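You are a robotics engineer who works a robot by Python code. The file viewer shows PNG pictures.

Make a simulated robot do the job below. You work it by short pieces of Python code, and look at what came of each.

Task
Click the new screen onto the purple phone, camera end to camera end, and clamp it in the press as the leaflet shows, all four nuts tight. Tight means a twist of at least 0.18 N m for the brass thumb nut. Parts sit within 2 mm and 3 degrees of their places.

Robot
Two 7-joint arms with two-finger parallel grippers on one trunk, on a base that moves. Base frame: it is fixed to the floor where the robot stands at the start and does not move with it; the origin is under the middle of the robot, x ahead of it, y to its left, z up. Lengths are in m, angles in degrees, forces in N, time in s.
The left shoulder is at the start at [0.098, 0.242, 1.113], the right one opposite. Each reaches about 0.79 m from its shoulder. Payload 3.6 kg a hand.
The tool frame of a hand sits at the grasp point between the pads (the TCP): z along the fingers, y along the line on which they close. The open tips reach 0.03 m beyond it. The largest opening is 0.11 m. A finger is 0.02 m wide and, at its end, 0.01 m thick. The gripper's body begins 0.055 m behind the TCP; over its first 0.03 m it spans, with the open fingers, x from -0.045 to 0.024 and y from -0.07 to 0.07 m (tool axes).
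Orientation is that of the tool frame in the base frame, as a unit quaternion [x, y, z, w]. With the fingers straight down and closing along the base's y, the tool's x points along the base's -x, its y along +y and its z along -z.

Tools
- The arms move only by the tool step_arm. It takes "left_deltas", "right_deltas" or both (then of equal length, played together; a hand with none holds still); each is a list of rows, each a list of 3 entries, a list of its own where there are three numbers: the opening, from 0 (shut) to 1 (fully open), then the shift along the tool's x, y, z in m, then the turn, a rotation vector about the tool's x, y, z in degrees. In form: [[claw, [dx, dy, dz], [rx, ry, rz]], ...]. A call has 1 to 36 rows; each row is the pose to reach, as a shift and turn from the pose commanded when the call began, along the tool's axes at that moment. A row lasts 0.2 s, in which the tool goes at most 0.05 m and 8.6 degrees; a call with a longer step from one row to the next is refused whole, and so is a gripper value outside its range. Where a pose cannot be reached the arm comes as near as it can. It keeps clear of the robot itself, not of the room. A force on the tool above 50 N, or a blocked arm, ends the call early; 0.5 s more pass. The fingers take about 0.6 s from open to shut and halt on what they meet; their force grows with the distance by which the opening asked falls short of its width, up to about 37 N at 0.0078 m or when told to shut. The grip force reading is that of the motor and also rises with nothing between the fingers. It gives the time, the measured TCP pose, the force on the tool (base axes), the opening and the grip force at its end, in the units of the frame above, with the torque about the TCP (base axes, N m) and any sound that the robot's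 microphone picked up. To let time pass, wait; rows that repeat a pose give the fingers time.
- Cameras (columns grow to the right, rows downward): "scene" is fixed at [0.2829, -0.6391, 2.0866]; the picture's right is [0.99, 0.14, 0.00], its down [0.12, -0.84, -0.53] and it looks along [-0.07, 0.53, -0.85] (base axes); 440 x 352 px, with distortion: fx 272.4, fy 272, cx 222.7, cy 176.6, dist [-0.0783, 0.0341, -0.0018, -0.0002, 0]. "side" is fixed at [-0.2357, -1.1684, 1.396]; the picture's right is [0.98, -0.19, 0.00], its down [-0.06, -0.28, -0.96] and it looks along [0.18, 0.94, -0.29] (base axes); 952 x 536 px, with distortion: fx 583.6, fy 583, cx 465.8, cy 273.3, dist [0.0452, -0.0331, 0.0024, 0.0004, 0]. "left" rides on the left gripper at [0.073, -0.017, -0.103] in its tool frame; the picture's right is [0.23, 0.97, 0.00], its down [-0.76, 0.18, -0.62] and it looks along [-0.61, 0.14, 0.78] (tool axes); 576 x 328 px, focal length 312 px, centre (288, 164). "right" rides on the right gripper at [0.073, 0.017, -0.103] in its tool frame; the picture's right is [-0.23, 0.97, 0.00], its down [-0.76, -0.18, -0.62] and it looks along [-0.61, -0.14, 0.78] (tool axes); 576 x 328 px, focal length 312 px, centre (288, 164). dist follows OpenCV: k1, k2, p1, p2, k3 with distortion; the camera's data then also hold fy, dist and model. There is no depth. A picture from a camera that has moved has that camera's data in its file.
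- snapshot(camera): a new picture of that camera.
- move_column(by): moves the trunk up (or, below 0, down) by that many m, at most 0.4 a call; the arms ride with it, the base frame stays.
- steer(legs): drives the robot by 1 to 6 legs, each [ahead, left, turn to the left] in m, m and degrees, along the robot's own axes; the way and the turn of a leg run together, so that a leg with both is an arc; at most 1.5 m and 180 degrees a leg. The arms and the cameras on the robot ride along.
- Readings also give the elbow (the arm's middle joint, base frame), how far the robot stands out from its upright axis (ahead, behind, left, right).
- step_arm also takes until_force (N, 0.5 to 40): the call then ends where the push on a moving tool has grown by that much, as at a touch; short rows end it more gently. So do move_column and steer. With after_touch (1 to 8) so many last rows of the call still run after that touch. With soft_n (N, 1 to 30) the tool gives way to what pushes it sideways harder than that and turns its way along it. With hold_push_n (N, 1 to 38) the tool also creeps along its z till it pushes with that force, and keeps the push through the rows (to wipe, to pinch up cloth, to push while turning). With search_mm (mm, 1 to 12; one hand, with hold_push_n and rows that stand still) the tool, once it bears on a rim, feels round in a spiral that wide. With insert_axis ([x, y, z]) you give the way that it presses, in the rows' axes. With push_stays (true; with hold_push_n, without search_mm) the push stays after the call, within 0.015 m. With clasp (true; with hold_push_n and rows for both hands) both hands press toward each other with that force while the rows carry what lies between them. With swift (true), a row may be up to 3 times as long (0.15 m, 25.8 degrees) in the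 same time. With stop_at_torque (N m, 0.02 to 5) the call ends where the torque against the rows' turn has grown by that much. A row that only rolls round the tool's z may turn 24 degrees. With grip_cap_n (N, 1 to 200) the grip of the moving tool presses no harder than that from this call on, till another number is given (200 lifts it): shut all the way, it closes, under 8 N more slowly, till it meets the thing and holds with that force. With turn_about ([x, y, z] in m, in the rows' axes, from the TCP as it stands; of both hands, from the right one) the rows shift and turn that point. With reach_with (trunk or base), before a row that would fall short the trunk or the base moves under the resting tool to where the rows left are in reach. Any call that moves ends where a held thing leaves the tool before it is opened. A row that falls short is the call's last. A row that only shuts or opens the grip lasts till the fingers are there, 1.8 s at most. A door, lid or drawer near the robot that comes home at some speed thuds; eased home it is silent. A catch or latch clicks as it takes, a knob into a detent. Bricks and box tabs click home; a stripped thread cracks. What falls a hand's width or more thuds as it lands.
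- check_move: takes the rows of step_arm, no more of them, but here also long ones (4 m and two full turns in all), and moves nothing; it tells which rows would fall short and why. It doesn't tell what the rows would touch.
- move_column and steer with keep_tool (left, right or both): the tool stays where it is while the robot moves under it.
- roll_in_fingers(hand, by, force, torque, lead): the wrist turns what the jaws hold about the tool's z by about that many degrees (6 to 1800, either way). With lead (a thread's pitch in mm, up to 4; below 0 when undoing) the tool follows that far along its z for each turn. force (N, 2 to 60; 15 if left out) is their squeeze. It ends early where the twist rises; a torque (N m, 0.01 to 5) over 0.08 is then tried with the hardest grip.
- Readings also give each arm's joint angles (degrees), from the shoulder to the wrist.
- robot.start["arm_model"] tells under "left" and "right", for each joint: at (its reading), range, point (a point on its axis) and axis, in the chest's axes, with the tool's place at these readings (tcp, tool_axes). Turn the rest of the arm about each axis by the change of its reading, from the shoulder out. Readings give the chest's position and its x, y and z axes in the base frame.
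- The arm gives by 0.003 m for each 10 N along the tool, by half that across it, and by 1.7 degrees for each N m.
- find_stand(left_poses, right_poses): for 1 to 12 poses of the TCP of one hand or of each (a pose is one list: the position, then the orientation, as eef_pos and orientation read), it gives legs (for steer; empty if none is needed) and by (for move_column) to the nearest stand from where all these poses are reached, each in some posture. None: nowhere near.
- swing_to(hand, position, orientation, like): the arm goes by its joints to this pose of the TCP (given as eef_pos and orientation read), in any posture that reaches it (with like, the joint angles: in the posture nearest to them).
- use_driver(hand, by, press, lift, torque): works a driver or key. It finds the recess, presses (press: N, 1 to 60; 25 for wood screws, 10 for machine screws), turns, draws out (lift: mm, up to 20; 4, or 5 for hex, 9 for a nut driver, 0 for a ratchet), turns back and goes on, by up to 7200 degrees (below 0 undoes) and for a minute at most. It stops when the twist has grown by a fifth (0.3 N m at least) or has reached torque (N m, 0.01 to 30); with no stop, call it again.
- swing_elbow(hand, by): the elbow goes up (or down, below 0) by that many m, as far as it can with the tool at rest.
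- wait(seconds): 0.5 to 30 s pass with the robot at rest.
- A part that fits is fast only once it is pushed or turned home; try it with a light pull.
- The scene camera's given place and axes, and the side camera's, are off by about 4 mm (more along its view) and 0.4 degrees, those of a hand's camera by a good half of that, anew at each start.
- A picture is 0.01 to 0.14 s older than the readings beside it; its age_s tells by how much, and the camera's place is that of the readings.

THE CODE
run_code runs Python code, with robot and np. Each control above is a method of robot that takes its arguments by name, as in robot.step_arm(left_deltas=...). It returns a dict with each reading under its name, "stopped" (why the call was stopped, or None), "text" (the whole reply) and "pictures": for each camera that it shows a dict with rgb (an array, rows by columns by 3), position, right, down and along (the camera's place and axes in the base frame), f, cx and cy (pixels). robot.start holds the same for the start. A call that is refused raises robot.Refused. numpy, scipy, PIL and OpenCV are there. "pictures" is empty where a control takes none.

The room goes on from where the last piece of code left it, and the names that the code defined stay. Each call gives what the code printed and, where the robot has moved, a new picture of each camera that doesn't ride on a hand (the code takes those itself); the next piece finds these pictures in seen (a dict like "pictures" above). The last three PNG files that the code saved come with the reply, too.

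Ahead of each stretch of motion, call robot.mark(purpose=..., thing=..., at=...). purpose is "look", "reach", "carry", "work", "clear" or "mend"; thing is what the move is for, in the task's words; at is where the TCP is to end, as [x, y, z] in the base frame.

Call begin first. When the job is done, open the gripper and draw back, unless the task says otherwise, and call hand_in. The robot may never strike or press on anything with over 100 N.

Request:
begin()

```text
The code runs in /workdir/runs/start0.
t: 0.0
left_eef_pos: [0.5277, 0.2697, 1.1442]
left_orientation: [0.0, 1.0, 0.0, -0.001]
left_force: [-0.7, 1.0, 0.2]
left_torque: [-0.03, -0.03, -0.01]
left_grip_width: 0.1099
left_grip_force: 0.0
left_joint angles: [136.9, 43.1, -100.5, 84.2, 163.1, -133.6, 91.5]
left_elbow: [0.3069, 0.4336, 1.2452]
right_eef_pos: [0.3943, -0.1167, 1.1197]
right_orientation: [0.0, 1.0, 0.0, -0.001]
right_force: [0.2, -0.3, 0.7]
right_torque: [0.01, -0.02, -0.04]
right_grip_width: 0.1099
right_grip_force: 0.1
right_joint angles: [138.7, 34.7, -92.8, 113.8, -94.1, 115.6, -138.7]
right_elbow: [0.3188, -0.395, 1.2719]
trunk travel left (down, up): [-0.23, 0.533]
robot x, y, heading: [-0.0033, -0.0005, -0.2]
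stands out: [0.579, 0.27, 0.505, 0.456]
chest position: [0.0778, -0.0007, 1.117]
chest axes: [[0.9759, 0.0, -0.2181], [0.0, 1.0, -0.0001], [0.2181, 0.0001, 0.9759]]
at 0 s; pictures: scene, side
```

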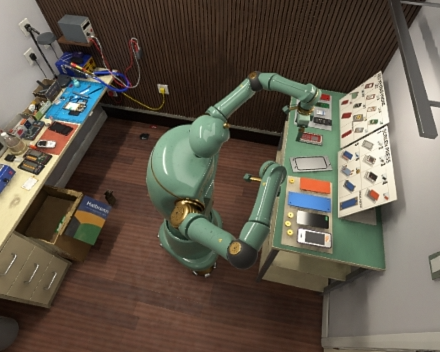

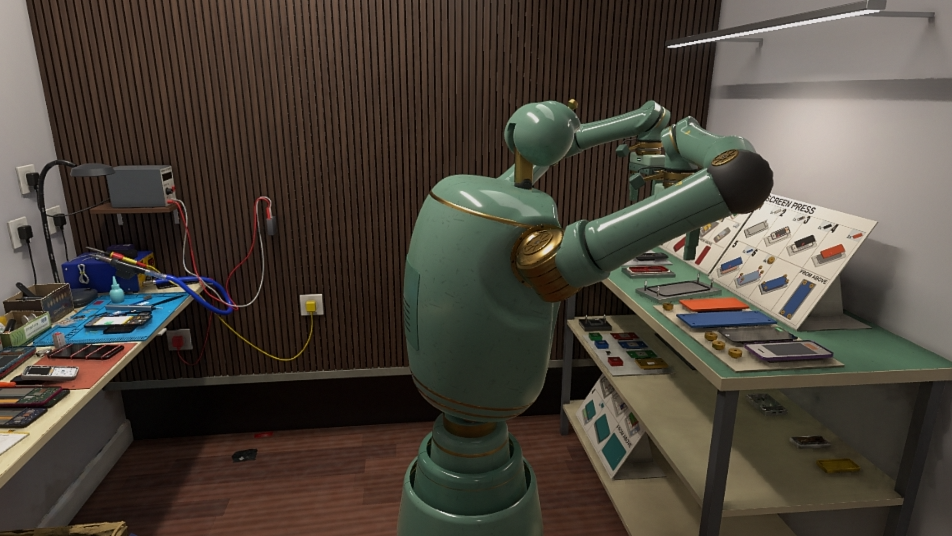

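```python
from PIL import Image
import cv2
print(robot.start.keys())
def save(rgb,name,scale=1,crop=None):
    im=Image.fromarray(np.asarray(rgb).astype(np.uint8))
    if crop: im=im.crop(crop)
    if scale!=1: im=im.resize((int(im.width*scale),int(im.height*scale)),Image.LANCZOS)
    im.save(name)
L0=robot.snapshot(camera='left')
R0=robot.snapshot(camera='right')
print(L0['text'])
for k,v in L0['pictures']['left'].items():
    if k!='rgb': print(k,v)
save(L0['pictures']['left']['rgb'],'l.png',2)
save(R0['pictures']['right']['rgb'],'r.png',2)
save(robot.start['pictures']['scene']['rgb'],'s.png',5,(260,60,420,290))
print(robot.start['arm_model'])
```

```text
dict_keys(['stopped', 'text', 't', 'left_eef_pos', 'left_orientation', 'left_force', 'left_torque', 'left_grip_width', 'left_grip_force', 'left_joint angles', 'left_elbow', 'right_eef_pos', 'right_orientation', 'right_force', 'right_torque', 'right_grip_width', 'right_grip_force', 'right_joint angles', 'right_elbow', 'trunk travel left (down, up)', 'robot x, y, heading', 'stands out', 'chest position', 'chest axes', 'pictures', 'arm_model'])
taken
position [0.4563 0.2541 1.2487]
right [-0.2274  0.9738 -0.0026]
down [0.7614 0.1794 0.6229]
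along [ 0.6071  0.1397 -0.7823]
f 311.6
cx 288.0
cy 164.0
age_s 0.114
{'left': {'at': [136.86, 43.11, -100.54, 84.2, 163.06, -133.64, 91.49], 'range': [[-66.0, 170.0], [-23.0, 147.0], [-147.0, 147.0], [2.0, 144.0], [-164.0, 164.0], [-164.0, 164.0], [-172.0, 172.0]], 'point': [[0.0193, 0.1736, 0.0002], [0.0193, 0.2416, 0.0002], [0.066, 0.3056, 0.0501], [0.1922, 0.4339, 0.1771], [0.2639, 0.3964, 0.23], [0.3893, 0.2701, 0.3118], [0.4013, 0.2701, 0.2581]], 'axis': [[0.0, -1.0, -0.0001], [-0.7301, 0.0, 0.6833], [-0.4989, -0.6834, -0.533], [0.6323, 0.1336, -0.7631], [-0.6401, 0.645, -0.4175], [-0.9541, 0.0221, 0.2988], [-0.2187, 0.0002, 0.9758]], 'slides': [False, False, False, False, False, False, False], 'tcp': [0.4308, 0.2701, 0.1264], 'tool_axes': [[-0.9758, -0.0007, -0.2187], [-0.0006, 1.0, -0.0003], [0.2187, -0.0002, -0.9758]]}, 'right': {'at': [138.69, 34.65, -92.82, 113.85, -94.07, 115.61, -138.72], 'range': [[-66.0, 170.0], [-23.0, 147.0], [-147.0, 147.0], [2.0, 144.0], [-164.0, 164.0], [-164.0, 164.0], [-172.0, 172.0]], 'point': [[0.0193, -0.1737, 0.0001], [0.0193, -0.2418, 0.0001], [0.0701, -0.295, 0.058], [0.2006, -0.3952, 0.2045], [0.2344, -0.3103, 0.2359], [0.2651, -0.1181, 0.2576], [0.2771, -0.1181, 0.2039]], 'axis': [[0.0, -1.0, -0.0001], [0.7516, 0.0, -0.6596], [0.5426, -0.5686, 0.6182], [-0.7322, 0.0404, 0.6799], [0.1571, 0.9814, 0.1108], [-0.4489, 0.6507, -0.6125], [0.2176, 0.0001, -0.976]], 'slides': [False, False, False, False, False, False, False], 'tcp': [0.3065, -0.1181, 0.0721], 'tool_axes': [[-0.976, -0.0001, -0.2176], [-0.0002, 1.0, 0.0], [0.2176, 0.0001, -0.976]]}}
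at 0 s; pictures: l.png, r.png, s.png
```

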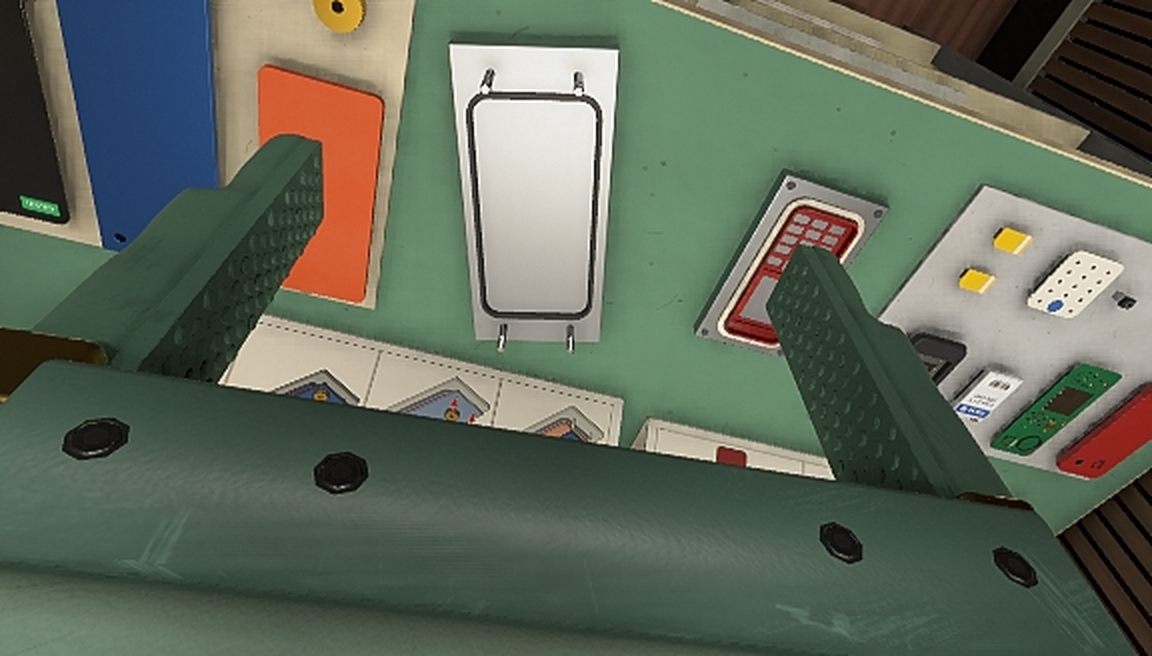

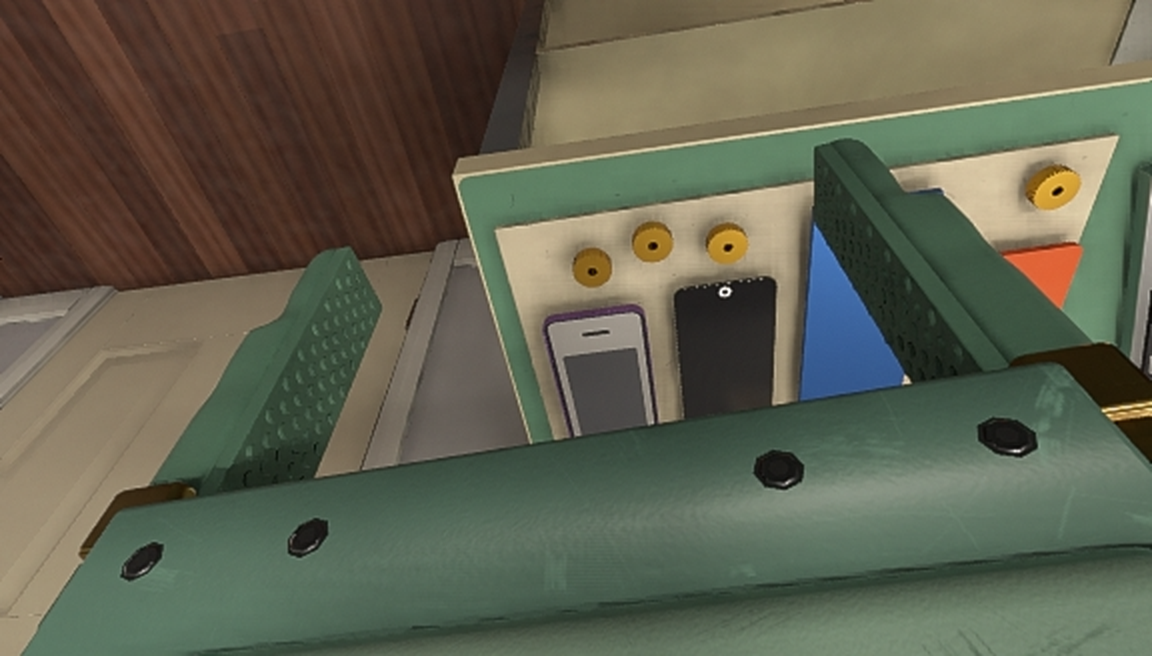

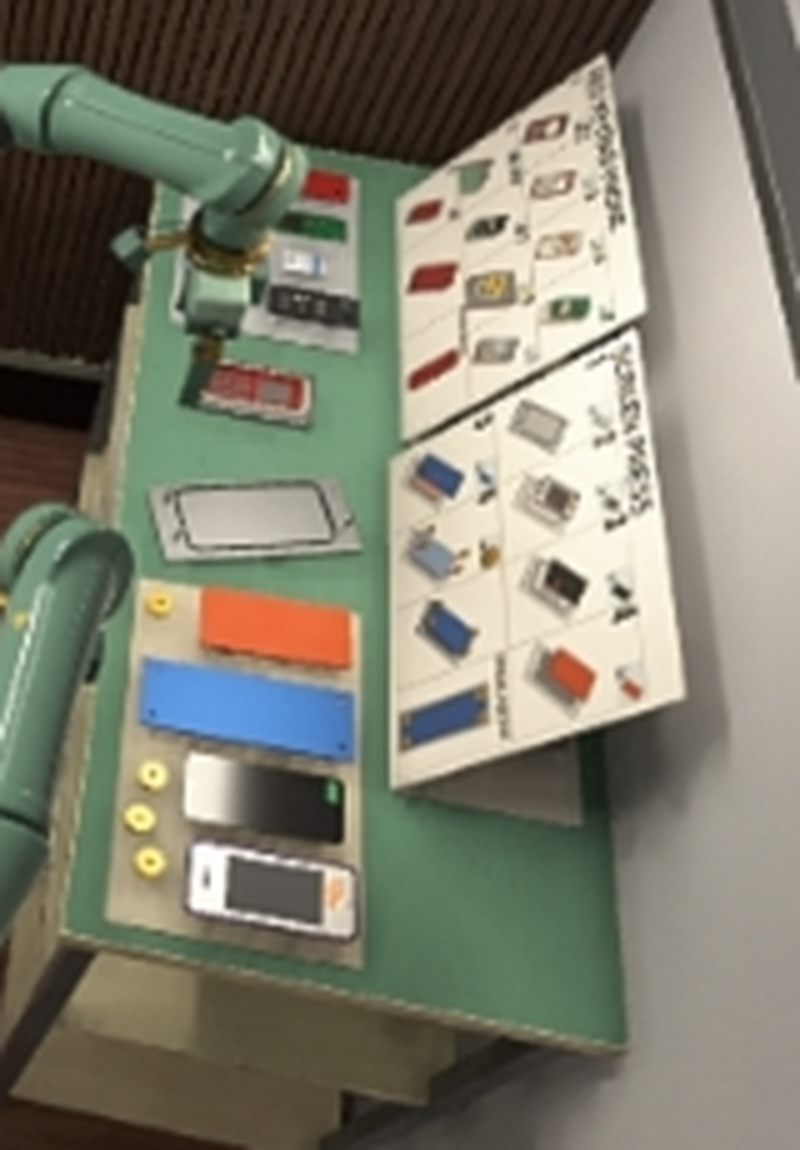

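```python
S0=robot.start['pictures']['side']
save(S0['rgb'],'side.png',6,(690,185,890,340))
save(S0['rgb'],'side2.png',6,(620,260,860,390))
for k,v in S0.items():
    if k!='rgb': print(k,v)
for k,v in robot.start['pictures']['scene'].items():
    if k!='rgb': print(k,v)
for k,v in R0['pictures']['right'].items():
    if k!='rgb': print(k,v)
```

```text
position [-0.2357 -1.1684  1.396 ]
right [ 0.9818 -0.1901  0.    ]
down [-0.0552 -0.285  -0.957 ]
along [ 0.1819  0.9395 -0.2902]
f 583.6
cx 465.8
cy 273.3
fy 583.0
dist [ 0.0452 -0.0331  0.0024  0.0004  0.    ]
model radial
age_s 0.113
position [ 0.2829 -0.6391  2.0866]
right [0.9902 0.1399 0.    ]
down [ 0.1185 -0.8386 -0.5318]
along [-0.0744  0.5266 -0.8469]
f 272.4
cx 222.7
cy 176.6
fy 272.0
dist [-0.0783  0.0341 -0.0018 -0.0002  0.    ]
model radial
age_s 0.108
position [ 0.3202 -0.1006  1.2218]
right [2.261e-01 9.741e-01 2.000e-04]
down [ 0.7626 -0.1771  0.6221]
along [ 0.606  -0.1405 -0.7829]
f 311.6
cx 288.0
cy 164.0
age_s 0.11
at 0 s; pictures: side.png, side2.png
```

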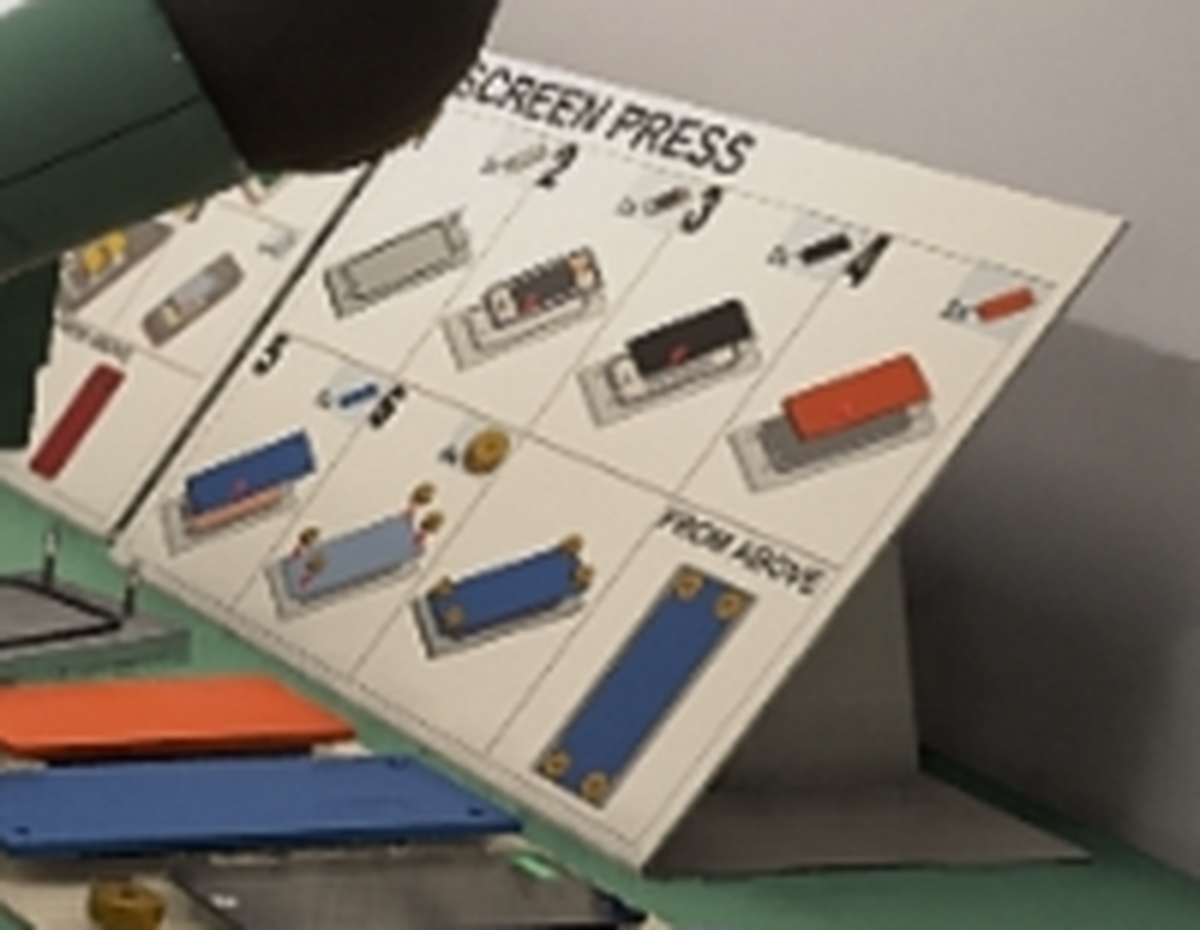

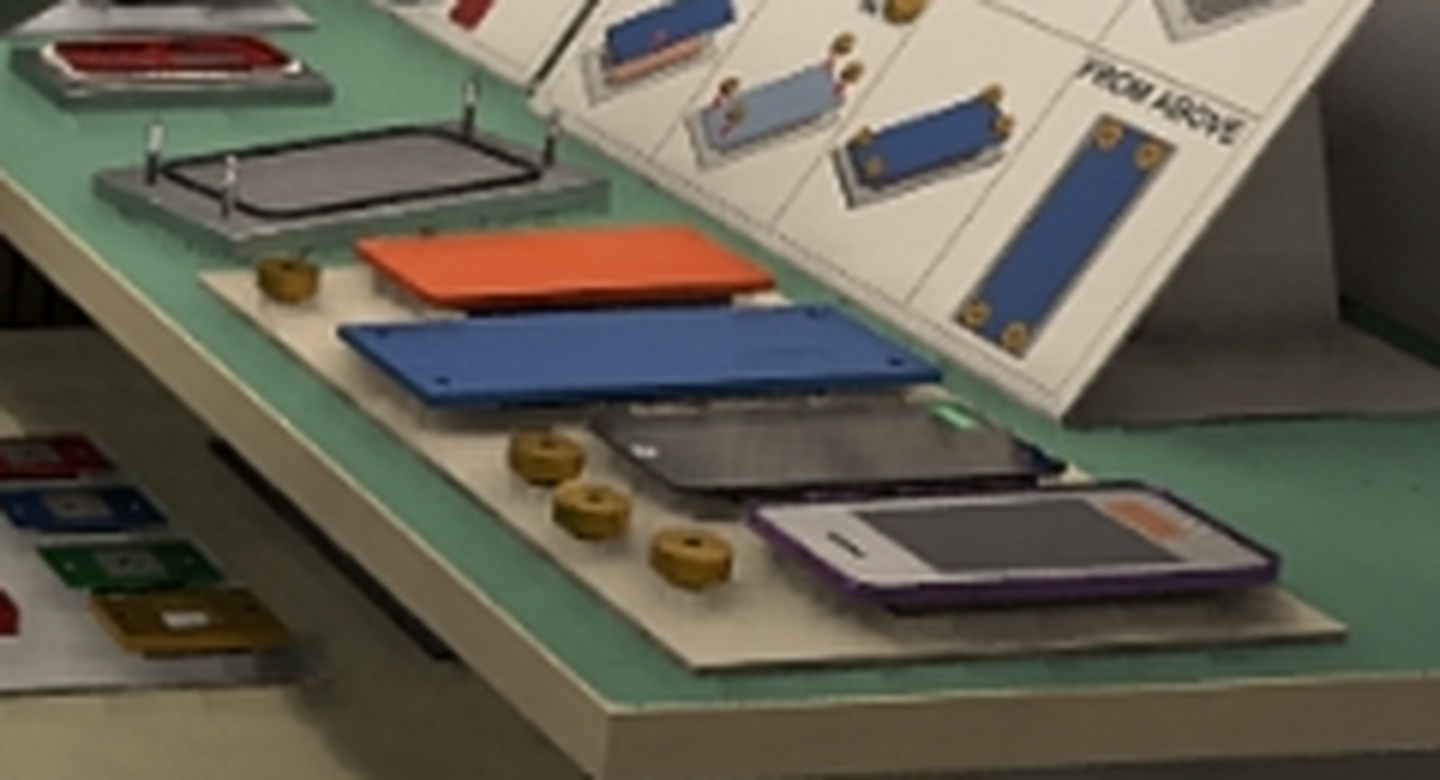

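```python
from scipy.spatial.transform import Rotation as Rot
from PIL import ImageDraw
np.set_printoptions(precision=4,suppress=True,linewidth=150)
def camK(c):
    K=np.array([[c['f'],0,c['cx']],[0,c.get('fy',c['f']),c['cy']],[0,0,1.]])
    d=np.array(c.get('dist',np.zeros(5)),float)
    R=np.array([c['right'],c['down'],c['along']],float)
    u,s,vt=np.linalg.svd(R);R=u@vt
    return K,d,R,np.array(c['position'],float)
def ray(c,uv):
    K,d,R,p=camK(c)
    n=cv2.undistortPoints(np.array(uv,float).reshape(-1,1,2),K,d).reshape(-1,2)
    v=np.c_[n,np.ones(len(n))]@R
    v/=np.linalg.norm(v,axis=1)[:,None]
    return p,(v[0] if np.ndim(uv)==1 else v)
def proj(c,P):
    K,d,R,p=camK(c)
    Q=(np.array(P,float).reshape(-1,3)-p)@R.T
    x=Q[:,0]/Q[:,2];y=Q[:,1]/Q[:,2];r2=x*x+y*y
    k=1+d[0]*r2+d[1]*r2*r2+d[4]*r2**3
    xd=x*k+2*d[2]*x*y+d[3]*(r2+2*x*x); yd=y*k+d[2]*(r2+2*y*y)+2*d[3]*x*y
    o=np.c_[K[0,0]*xd+K[0,2],K[1,1]*yd+K[1,2]]
    return o[0] if np.ndim(P)==1 else o
def onz(c,uv,z):
    p,v=ray(c,uv)
    if v.ndim==1: return p+v*(z-p[2])/v[2]
    return p+v*((z-p[2])/v[:,2])[:,None]
def tri(obs):
    A=np.zeros((3,3));b=np.zeros(3)
    rs=[ray(c,uv) for c,uv in obs]
    for p,v in rs:
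        M=np.eye(3)-np.outer(v,v);A+=M;b+=M@p
    X=np.linalg.solve(A,b)
    return X,[round(float(np.linalg.norm(np.cross(X-p,v))),4) for p,v in rs]
def zoom(c,name,box,s,step=10,pts=None):
    im=Image.fromarray(np.asarray(c['rgb']).astype(np.uint8)).crop(box)
    im=im.resize((im.width*s,im.height*s),Image.BICUBIC)
    d=ImageDraw.Draw(im)
    for u in range((box[0]//step+1)*step,box[2],step):
        x=(u-box[0]+.5)*s; d.line([x,0,x,8],fill='red'); d.text((x+2,8),str(u),fill='red')
    for v in range((box[1]//step+1)*step,box[3],step):
        y=(v-box[1]+.5)*s; d.line([0,y,8,y],fill='red'); d.text((10,y-5),str(v),fill='red')
    if pts is not None:
        for u,v in pts:
            x=(u-box[0]+.5)*s;y=(v-box[1]+.5)*s; d.ellipse([x-1.5,y-1.5,x+1.5,y+1.5],fill='cyan')
    im.save(name)
def ortho(c,z,x0,x1,y0,y1,res,name=None,grid=0.01):
    # picture up = +x, picture left=+y
    xs=np.arange(x1,x0,-res);ys=np.arange(y1,y0,-res)
    X,Y=np.meshgrid(xs,ys,indexing='ij')
    uv=proj(c,np.c_[X.ravel(),Y.ravel(),np.full(X.size,z)]).astype(np.float32)
    o=cv2.remap(np.asarray(c['rgb']).astype(np.uint8),uv[:,0].reshape(X.shape),uv[:,1].reshape(X.shape),cv2.INTER_CUBIC)
    if name:
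        im=Image.fromarray(o);d=ImageDraw.Draw(im)
        for x in np.arange(np.ceil(x0/grid)*grid,x1,grid):
            r=(x1-x)/res; d.line([0,r,8,r],fill='red'); d.text((10,r-5),'%.3f'%x,fill='red')
            for y in np.arange(np.ceil(y0/grid)*grid,y1,grid):
                d.point([(y1-y)/res,r],fill='red')
        for y in np.arange(np.ceil(y0/grid)*grid,y1,grid):
            q=(y1-y)/res; d.line([q,0,q,8],fill='red'); d.text((q-12,10),'%.2f'%y,fill='red')
        im.save(name)
    return o
C0=robot.start['pictures']['scene'];l0=L0['pictures']['left'];r0=R0['pictures']['right']
s2=lambda x,y:(620+x/6-.5,260+y/6-.5)
sc=lambda x,y:(260+x/5-.5,60+y/5-.5)
h=lambda x,y:(x/2-.5,y/2-.5)
print('nut1',tri([(r0,h(592,271)),(S0,s2(692,542)),(C0,sc(150,860))]))
print('nut2',tri([(r0,h(653,245)),(S0,s2(592,495)),(C0,sc(141,817))]))
print('nut3',tri([(r0,h(728,247)),(S0,s2(546,441)),(C0,sc(153,773))]))
print('nut4',tri([(r0,h(1058,191)),(l0,h(338,8)),(S0,s2(288,265)),(C0,sc(160,602))]))
print('nut4',tri([(r0,h(1058,191)),(l0,h(338,8))]))
print('stud',tri([(l0,h(485,91)),(S0,s2(231,158))]))
print('stud',tri([(l0,h(579,93)),(S0,s2(156,124))]))
print('stud',tri([(l0,h(500,349)),(S0,s2(555,115))]))
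print('stud',tri([(l0,h(571,350)),(S0,s2(472,83))]))
print('table corner',tri([(r0,h(456,178)),(S0,s2(610,712)),(C0,sc(64,932))]))
print('mat corner',tri([(r0,h(496,229)),(S0,s2(692,666)),(C0,sc(107,918))]))
print('mat corner',tri([(r0,h(1119,136)),(S0,s2(200,274)),(C0,sc(140,578))]))
```

```text
nut1 (array([ 0.5374, -0.1451,  0.8783]), [0.0047, 0.0066, 0.0081])
nut2 (array([ 0.527 , -0.1031,  0.8791]), [0.0042, 0.0061, 0.0072])
nut3 (array([ 0.5375, -0.0572,  0.8814]), [0.0042, 0.0066, 0.0075])
nut4 (array([0.5484, 0.1432, 0.878 ]), [0.0008, 0.0093, 0.0035, 0.0126])
nut4 (array([0.5554, 0.1448, 0.874 ]), [0.0037, 0.0037])
stud (array([0.5739, 0.2302, 0.8981]), [0.0027, 0.0027])
stud (array([0.5631, 0.2808, 0.899 ]), [0.0025, 0.0025])
stud (array([0.7577, 0.2662, 0.8975]), [0.0021, 0.0021])
stud (array([0.746 , 0.3172, 0.8986]), [0.0018, 0.0018])
table corner (array([ 0.4641, -0.2163,  0.8537]), [0.0054, 0.0045, 0.0083])
mat corner (array([ 0.5023, -0.2009,  0.8603]), [0.0046, 0.0058, 0.0082])
mat corner (array([0.5224, 0.1731, 0.8682]), [0.0029, 0.006, 0.0068])
at 0 s; pictures: none, as the robot has not moved
```

```python
ortho(C0,0.878,0.45,0.85,-0.25,0.40,0.0005,'o1.png',0.05)
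ortho(l0,0.878,0.45,0.85,-0.25,0.40,0.0005,'o2.png',0.05)
ortho(r0,0.878,0.45,0.85,-0.25,0.40,0.0005,'o3.png',0.05)
```

```text
at 0 s; pictures: o1.png, o2.png, o3.png
```

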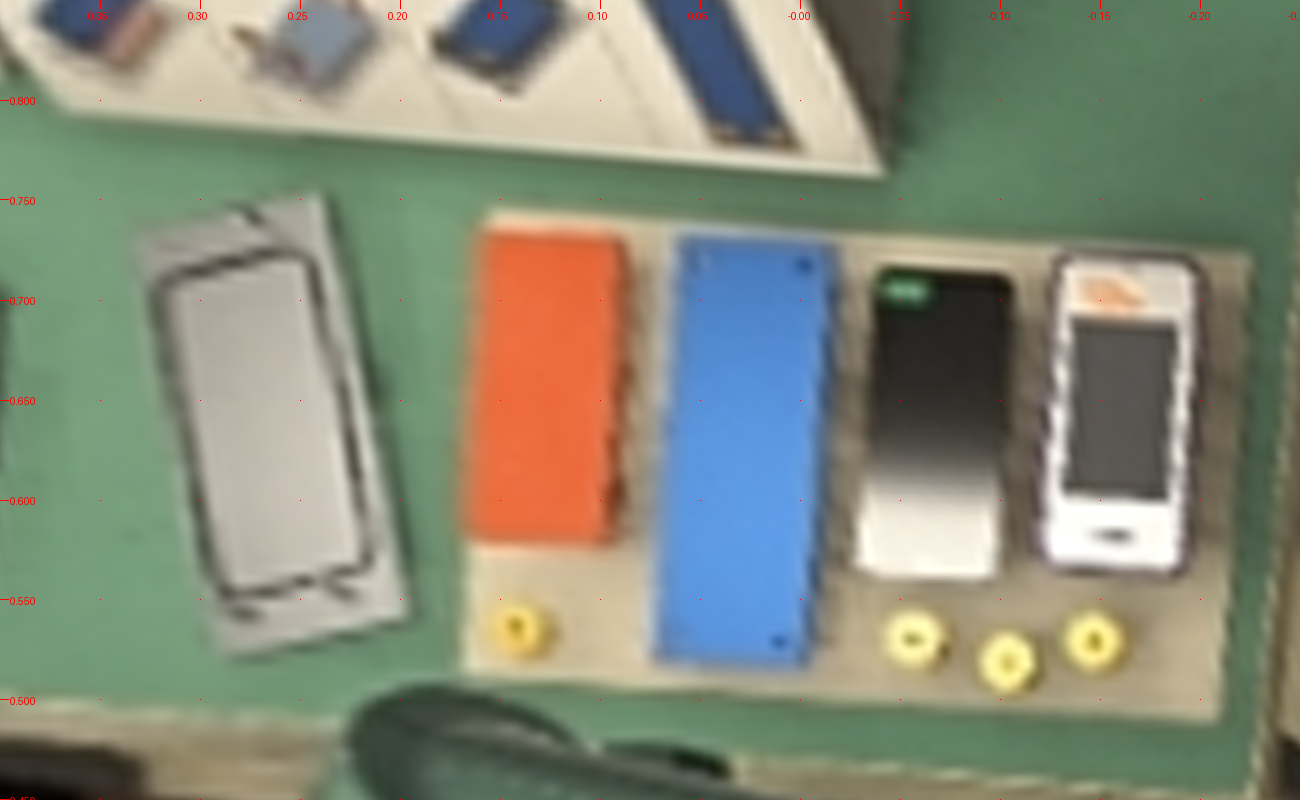

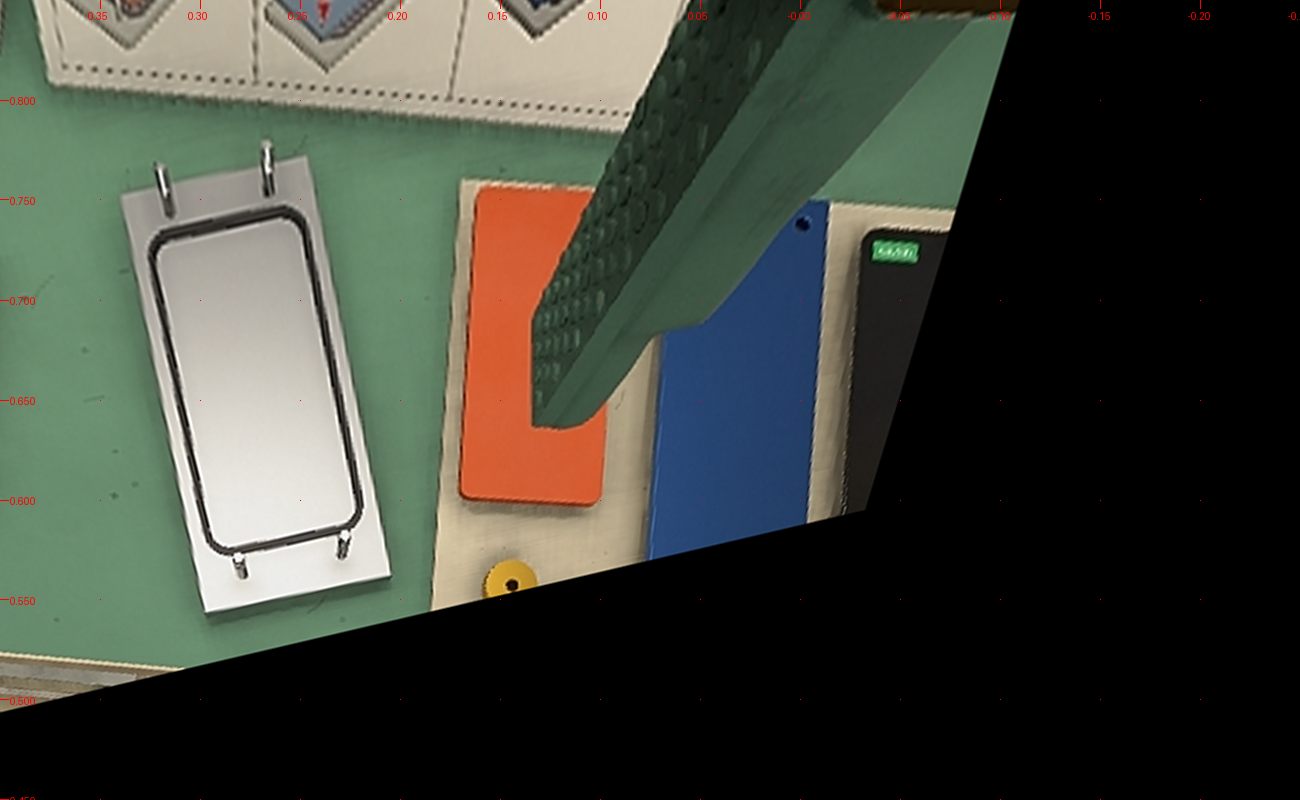

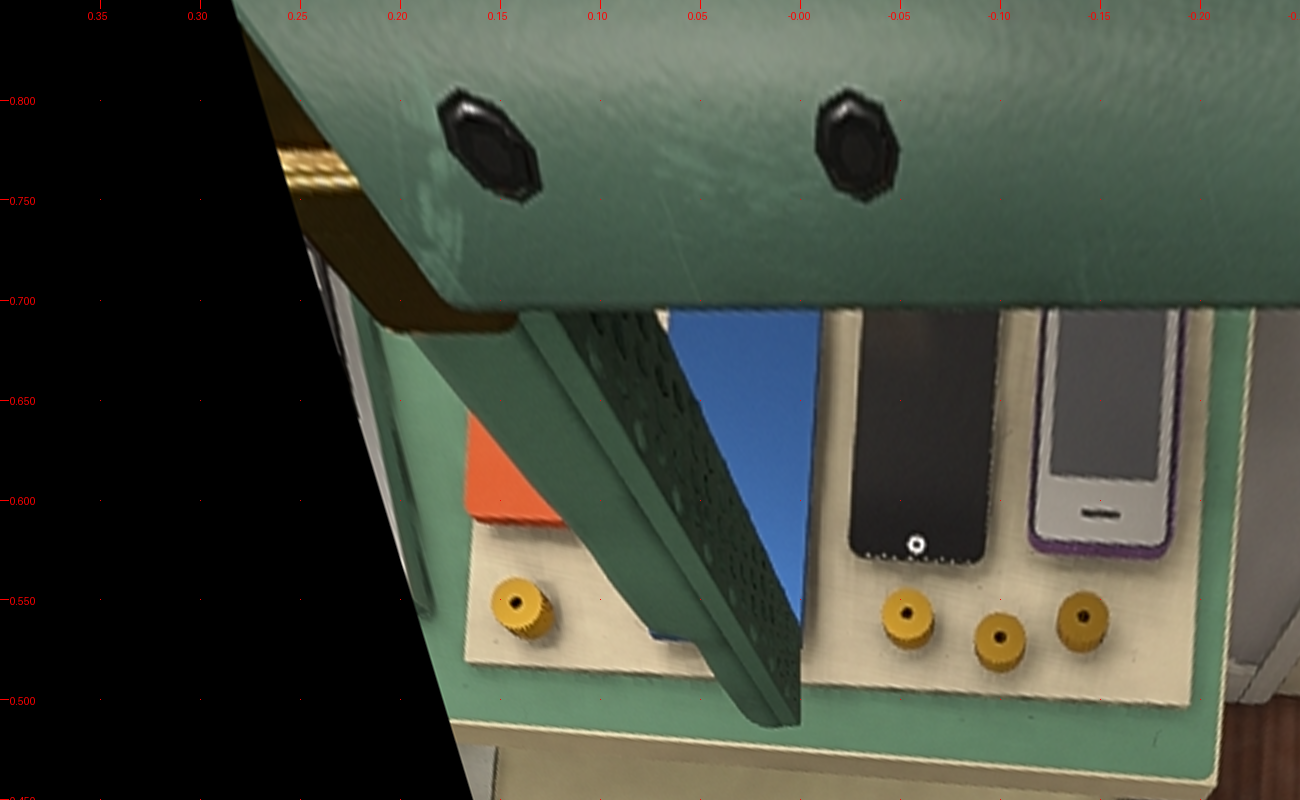

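```python
def Rdown(yaw,pitch=0):
    return Rot.from_euler('z',yaw,degrees=True)*Rot.from_euler('y',-pitch,degrees=True)*Rot.from_quat([0,1,0,0])
def pose(p,yaw): return list(map(float,p))+list(map(float,Rdown(yaw).as_quat()))
poses=[pose([0.655,-0.155,0.895],-3),pose([0.66,0.27,0.895],11),pose([0.66,0.27,1.0],11),pose([0.746,0.317,0.91],11),pose([0.757,0.266,0.91],11),pose([0.54,-0.145,0.895],0),pose([0.55,0.145,0.895],0),pose([0.563,0.28,0.91],11)]
r=robot.find_stand(right_poses=poses);print(r['text'])
r=robot.find_stand(left_poses=poses);print(r['text'])
zoom(C0,'a.png',(90,60,400,330),4,20)
zoom(S0,'b.png',(380,280,952,536),2,20)
```

```text
legs: [[0.225, 0.3, 0.0]]
by: 0.0
legs: [[0.15, -0.075, 0.0], [0.0, 0.0, -15.0]]
by: 0.0
at 0 s; pictures: scene, side, a.png, b.png
```

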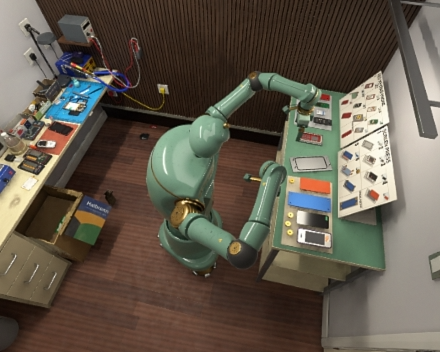

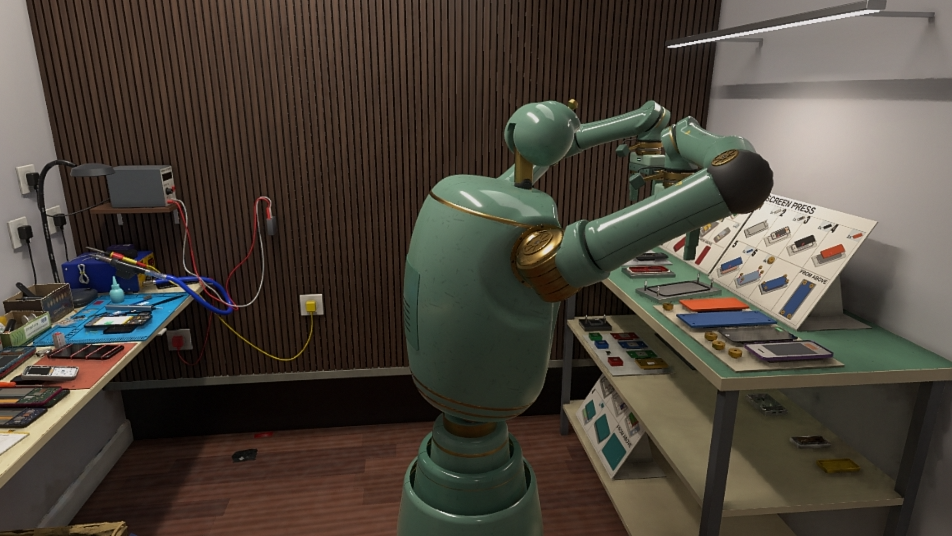

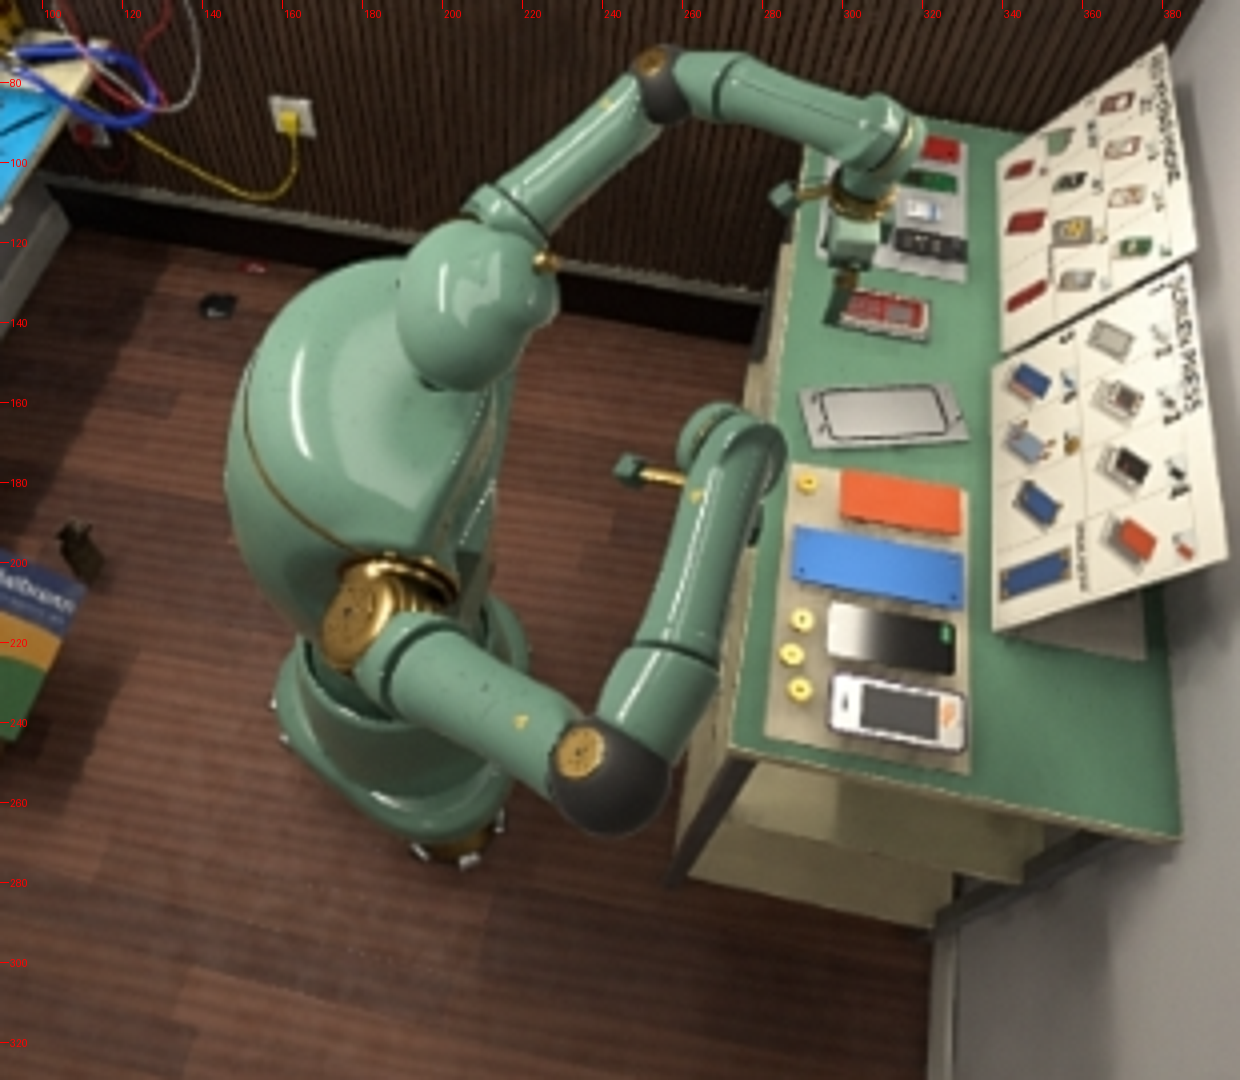

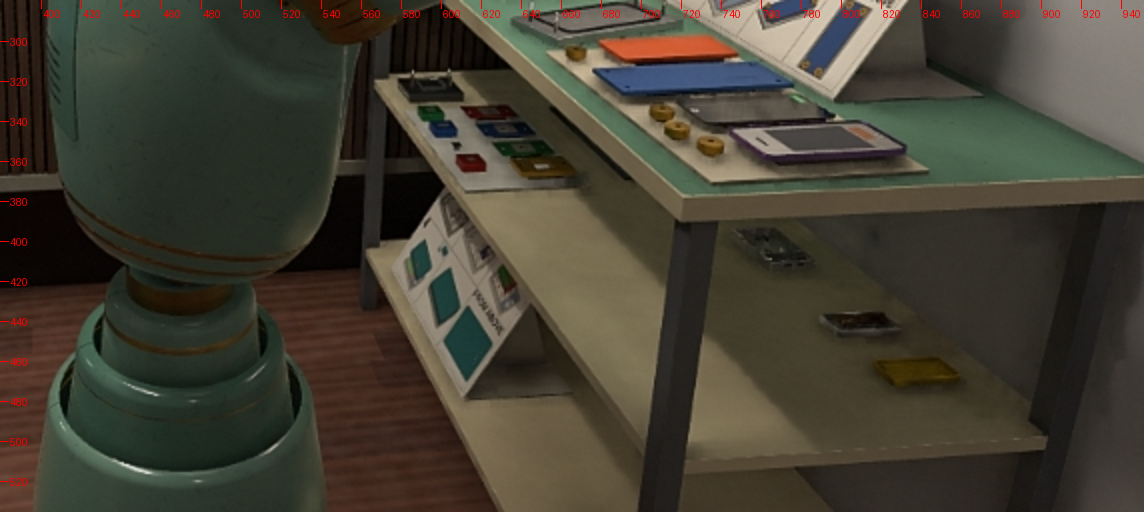

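```python
z4=lambda x,y:(90+x/4-.5,60+y/4-.5)
print('wall',onz(C0,z4(560,313),0),onz(C0,z4(750,340),0),onz(C0,z4(100,233),0))
print('legs',onz(C0,z4(667,885),0),onz(C0,z4(752,360),0))
print('base',onz(C0,z4(505,825),0.05),onz(C0,z4(470,865),0.05),onz(C0,z4(528,650),0.15),onz(C0,z4(272,710),0.05))
print('lamp',ray(S0,(668,46)),ray(S0,(885,5)))
print(tri([(S0,(885,6)),(C0,(435,140))]))
# leaflet corners
s1=lambda x,y:(690+x/6-.5,185+y/6-.5)
LB=tri([(S0,s1(641,873)),(C0,sc(390,790))]);print(LB)
LT=tri([(S0,s1(1126,218)),(C0,sc(686,697))]);print(LT)
LL=tri([(S0,s1(110,548)),(C0,sc(390,458))]);print(LL)
AM=robot.start['arm_model']
def fk(hand,q):
    m=AM[hand];R=np.eye(3);t=np.zeros(3);pts=[]
    for i in range(7):
        a=np.array(m['axis'][i]);p=np.array(m['point'][i])
        pts.append(R@p+t)
        Ri=Rot.from_rotvec(a/np.linalg.norm(a)*np.radians(q[i]-m['at'][i])).as_matrix()
        t=t+R@(p-Ri@p);R=R@Ri
    return R@np.array(m['tcp'])+t,R@np.array(m['tool_axes']).T,np.array(pts)
p,R_,pts=fk('right',AM['right']['at']);print(np.linalg.norm(pts[3]-pts[1]),np.linalg.norm(pts[5]-pts[3]),np.linalg.norm(p-pts[5]))
# leaflet, rectified from an average of side pictures
acc=np.mean([robot.snapshot(camera='side')['pictures']['side']['rgb'] for i in range(8)],axis=0)
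o=LB[0];ex=LB[0]-LL[0];ey=LT[0]-LB[0]
U,V=np.meshgrid(np.linspace(-1.03,0.03,1300),np.linspace(1.03,-.03,1000))
P=o+U.reshape(-1,1)*ex+V.reshape(-1,1)*ey
uv=proj(S0,P).astype(np.float32)
im=cv2.remap(acc.astype(np.float32),uv[:,0].reshape(U.shape),uv[:,1].reshape(U.shape),cv2.INTER_CUBIC)
save(np.clip(im*1.2,0,255),'leaf.png')
```

```text
wall [0.1027 1.1202 0.    ] [0.5749 1.1012 0.    ] [-1.1432  1.229   0.    ]
legs [ 0.4716 -0.2067  0.    ] [0.5818 1.0396 0.    ]
base [ 0.1622 -0.1506  0.05  ] [ 0.1104 -0.2312  0.05  ] [0.161  0.1587 0.15  ] [-0.3219  0.0033  0.05  ]
lamp (array([-0.2357, -1.1684,  1.396 ]), array([0.48  , 0.8743, 0.0714])) (array([-0.2357, -1.1684,  1.396 ]), array([0.6902, 0.7149, 0.1115]))
(array([ 0.7711, -0.1229,  1.5571]), [0.0021, 0.0021])
(array([ 0.7714, -0.0406,  0.8646]), [0.0064, 0.0064])
(array([ 0.9204, -0.0523,  1.1233]), [0.0056, 0.0056])
(array([0.8026, 0.3694, 0.8732]), [0.0078, 0.0078])
0.31333785280428533 0.2894205763244901 0.1900636998482351
at 0 s; pictures: leaf.png
```

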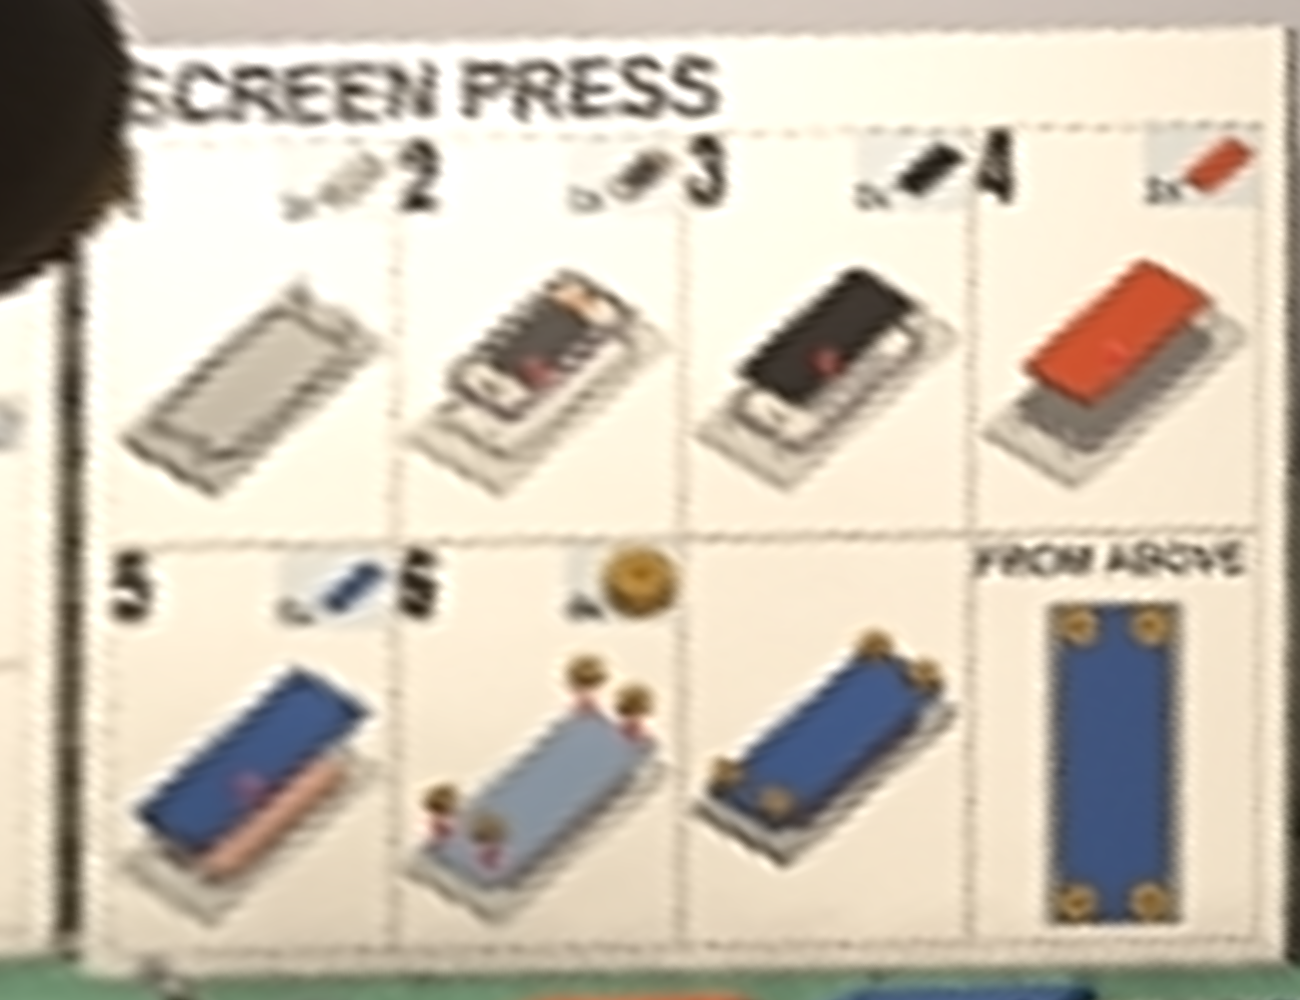

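```python
from scipy.optimize import least_squares
st=robot.start
chp=np.array(st['chest position']);chR=np.array(st['chest axes']).T
def ik(hand,P,Rw,base,q0):
    Rb=Rot.from_euler('z',base[2],degrees=True).as_matrix()
    cp=Rb@chp+[base[0],base[1],0];cR=Rb@chR
    Pc=cR.T@(np.array(P)-cp);Rc=cR.T@Rw
    rg=np.array(AM[hand]['range'])
    def f(q):
        p,R,_=fk(hand,q)
        return np.r_[(p-Pc)*1000,Rot.from_matrix(Rc.T@R).as_rotvec()*300,(q-q0)*0.003]
    s=least_squares(f,np.clip(q0,rg[:,0]+1,rg[:,1]-1),bounds=(rg[:,0],rg[:,1]),max_nfev=40)
    return s.x,np.linalg.norm(s.fun[:6]),cR@fk(hand,s.x)[2][3]+cp
T=[('phone',[0.655,-0.155,0.895],-3),('press',[0.66,0.27,0.895],11),('pressUp',[0.62,0.27,1.0],11),('fl',[0.746,0.317,0.92],11),('fr',[0.757,0.266,0.92],11),('n1',[0.54,-0.145,0.895],0),('n3',[0.54,-0.057,0.895],0),('n4',[0.55,0.145,0.895],0),('nl',[0.563,0.28,0.92],11)]
for base in [(0.225,0.3,0),(0.17,0.33,0),(0.15,0.28,10)]:
    print(base)
    for n,P,y in T:
        q,e,el=ik('right',P,Rdown(y).as_matrix(),base,np.array(AM['right']['at']))
        print('  ',n,np.round(q),round(e,2),np.round(el,2))
```

```text
(0.225, 0.3, 0)
   phone [ 147.   78. -147.  112. -115.   89. -172.] 20.88 [ 0.4  -0.24  1.15]
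   press [ 110.   18. -104.  108. -114.   92. -129.] 0.0 [ 0.63 -0.01  1.15]
   pressUp [ 123.   19.  -96.  114. -103.  100. -129.] 0.0 [ 0.61 -0.02  1.21]
   fl [ 112.    6. -104.   80. -106.   95. -147.] 0.0 [0.63 0.06 1.16]
   fr [ 113.   14. -105.   85. -107.   94. -150.] 0.0 [0.63 0.01 1.16]
   n1 [  31.  115.  -41.  132. -103.   70. -172.] 0.0 [ 0.31 -0.23  1.23]
   n3 [ 117.   94. -111.  143. -129.  105. -164.] 0.0 [ 0.33 -0.26  1.1 ]
   n4 [ 110.   44. -105.  143. -123.   95. -110.] 0.0 [ 0.56 -0.14  1.14]
   nl [ 116.   15. -102.  125. -110.   89. -109.] 0.01 [0.62 0.01 1.18]
(0.17, 0.33, 0)
   phone [ 142.   69. -147.  100. -107.   80. -172.] 38.68 [ 0.38 -0.2   1.17]
   press [ 111.   21. -106.   99. -111.   91. -142.] 0.0 [0.57 0.   1.15]
   pressUp [ 123.   23.  -99.  107. -103.  101. -141.] 0.0 [ 0.55 -0.01  1.21]
   fl [ 111.    5. -106.   68. -105.   96. -160.] 0.0 [0.58 0.09 1.15]
   fr [ 111.   13. -106.   71. -106.   96. -164.] 0.0 [0.57 0.05 1.15]
   n1 [   3.  123.  -22.  121.  -90.   56. -172.] 14.84 [ 0.32 -0.18  1.27]
   n3 [ 120.   88. -113.  129. -125.  102. -171.] 0.0 [ 0.3  -0.22  1.11]
   n4 [ 113.   49. -108.  134. -120.   93. -124.] 0.0 [ 0.49 -0.13  1.15]
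   nl [ 114.   22. -102.  119. -112.   93. -123.] 0.0 [ 0.56 -0.    1.17]
(0.15, 0.28, 10)
   phone [ 149.   83. -147.  105. -119.   93. -172.] 33.43 [ 0.39 -0.24  1.13]
   press [ 111.   27. -106.  100. -112.   92. -136.] 0.0 [ 0.59 -0.    1.15]
   pressUp [ 123.   28. -100.  108. -104.  102. -136.] 0.0 [ 0.58 -0.02  1.21]
   fl [ 111.   13. -105.   69. -107.   97. -156.] 0.0 [0.6  0.07 1.15]
   fr [ 112.   20. -106.   74. -107.   96. -158.] 0.0 [0.6  0.03 1.15]
   n1 [  37.  117.  -49.  126. -100.   69. -172.] 0.01 [ 0.31 -0.23  1.23]
   n3 [ 115.   98. -108.  136. -129.  106. -165.] 0.0 [ 0.33 -0.25  1.1 ]
   n4 [ 113.   54. -108.  136. -121.   94. -116.] 0.0 [ 0.53 -0.14  1.14]
   nl [ 113.   26. -102.  119. -113.   95. -118.] 0.0 [ 0.59 -0.    1.16]
at 0 s; pictures: none, as the robot has not moved
```

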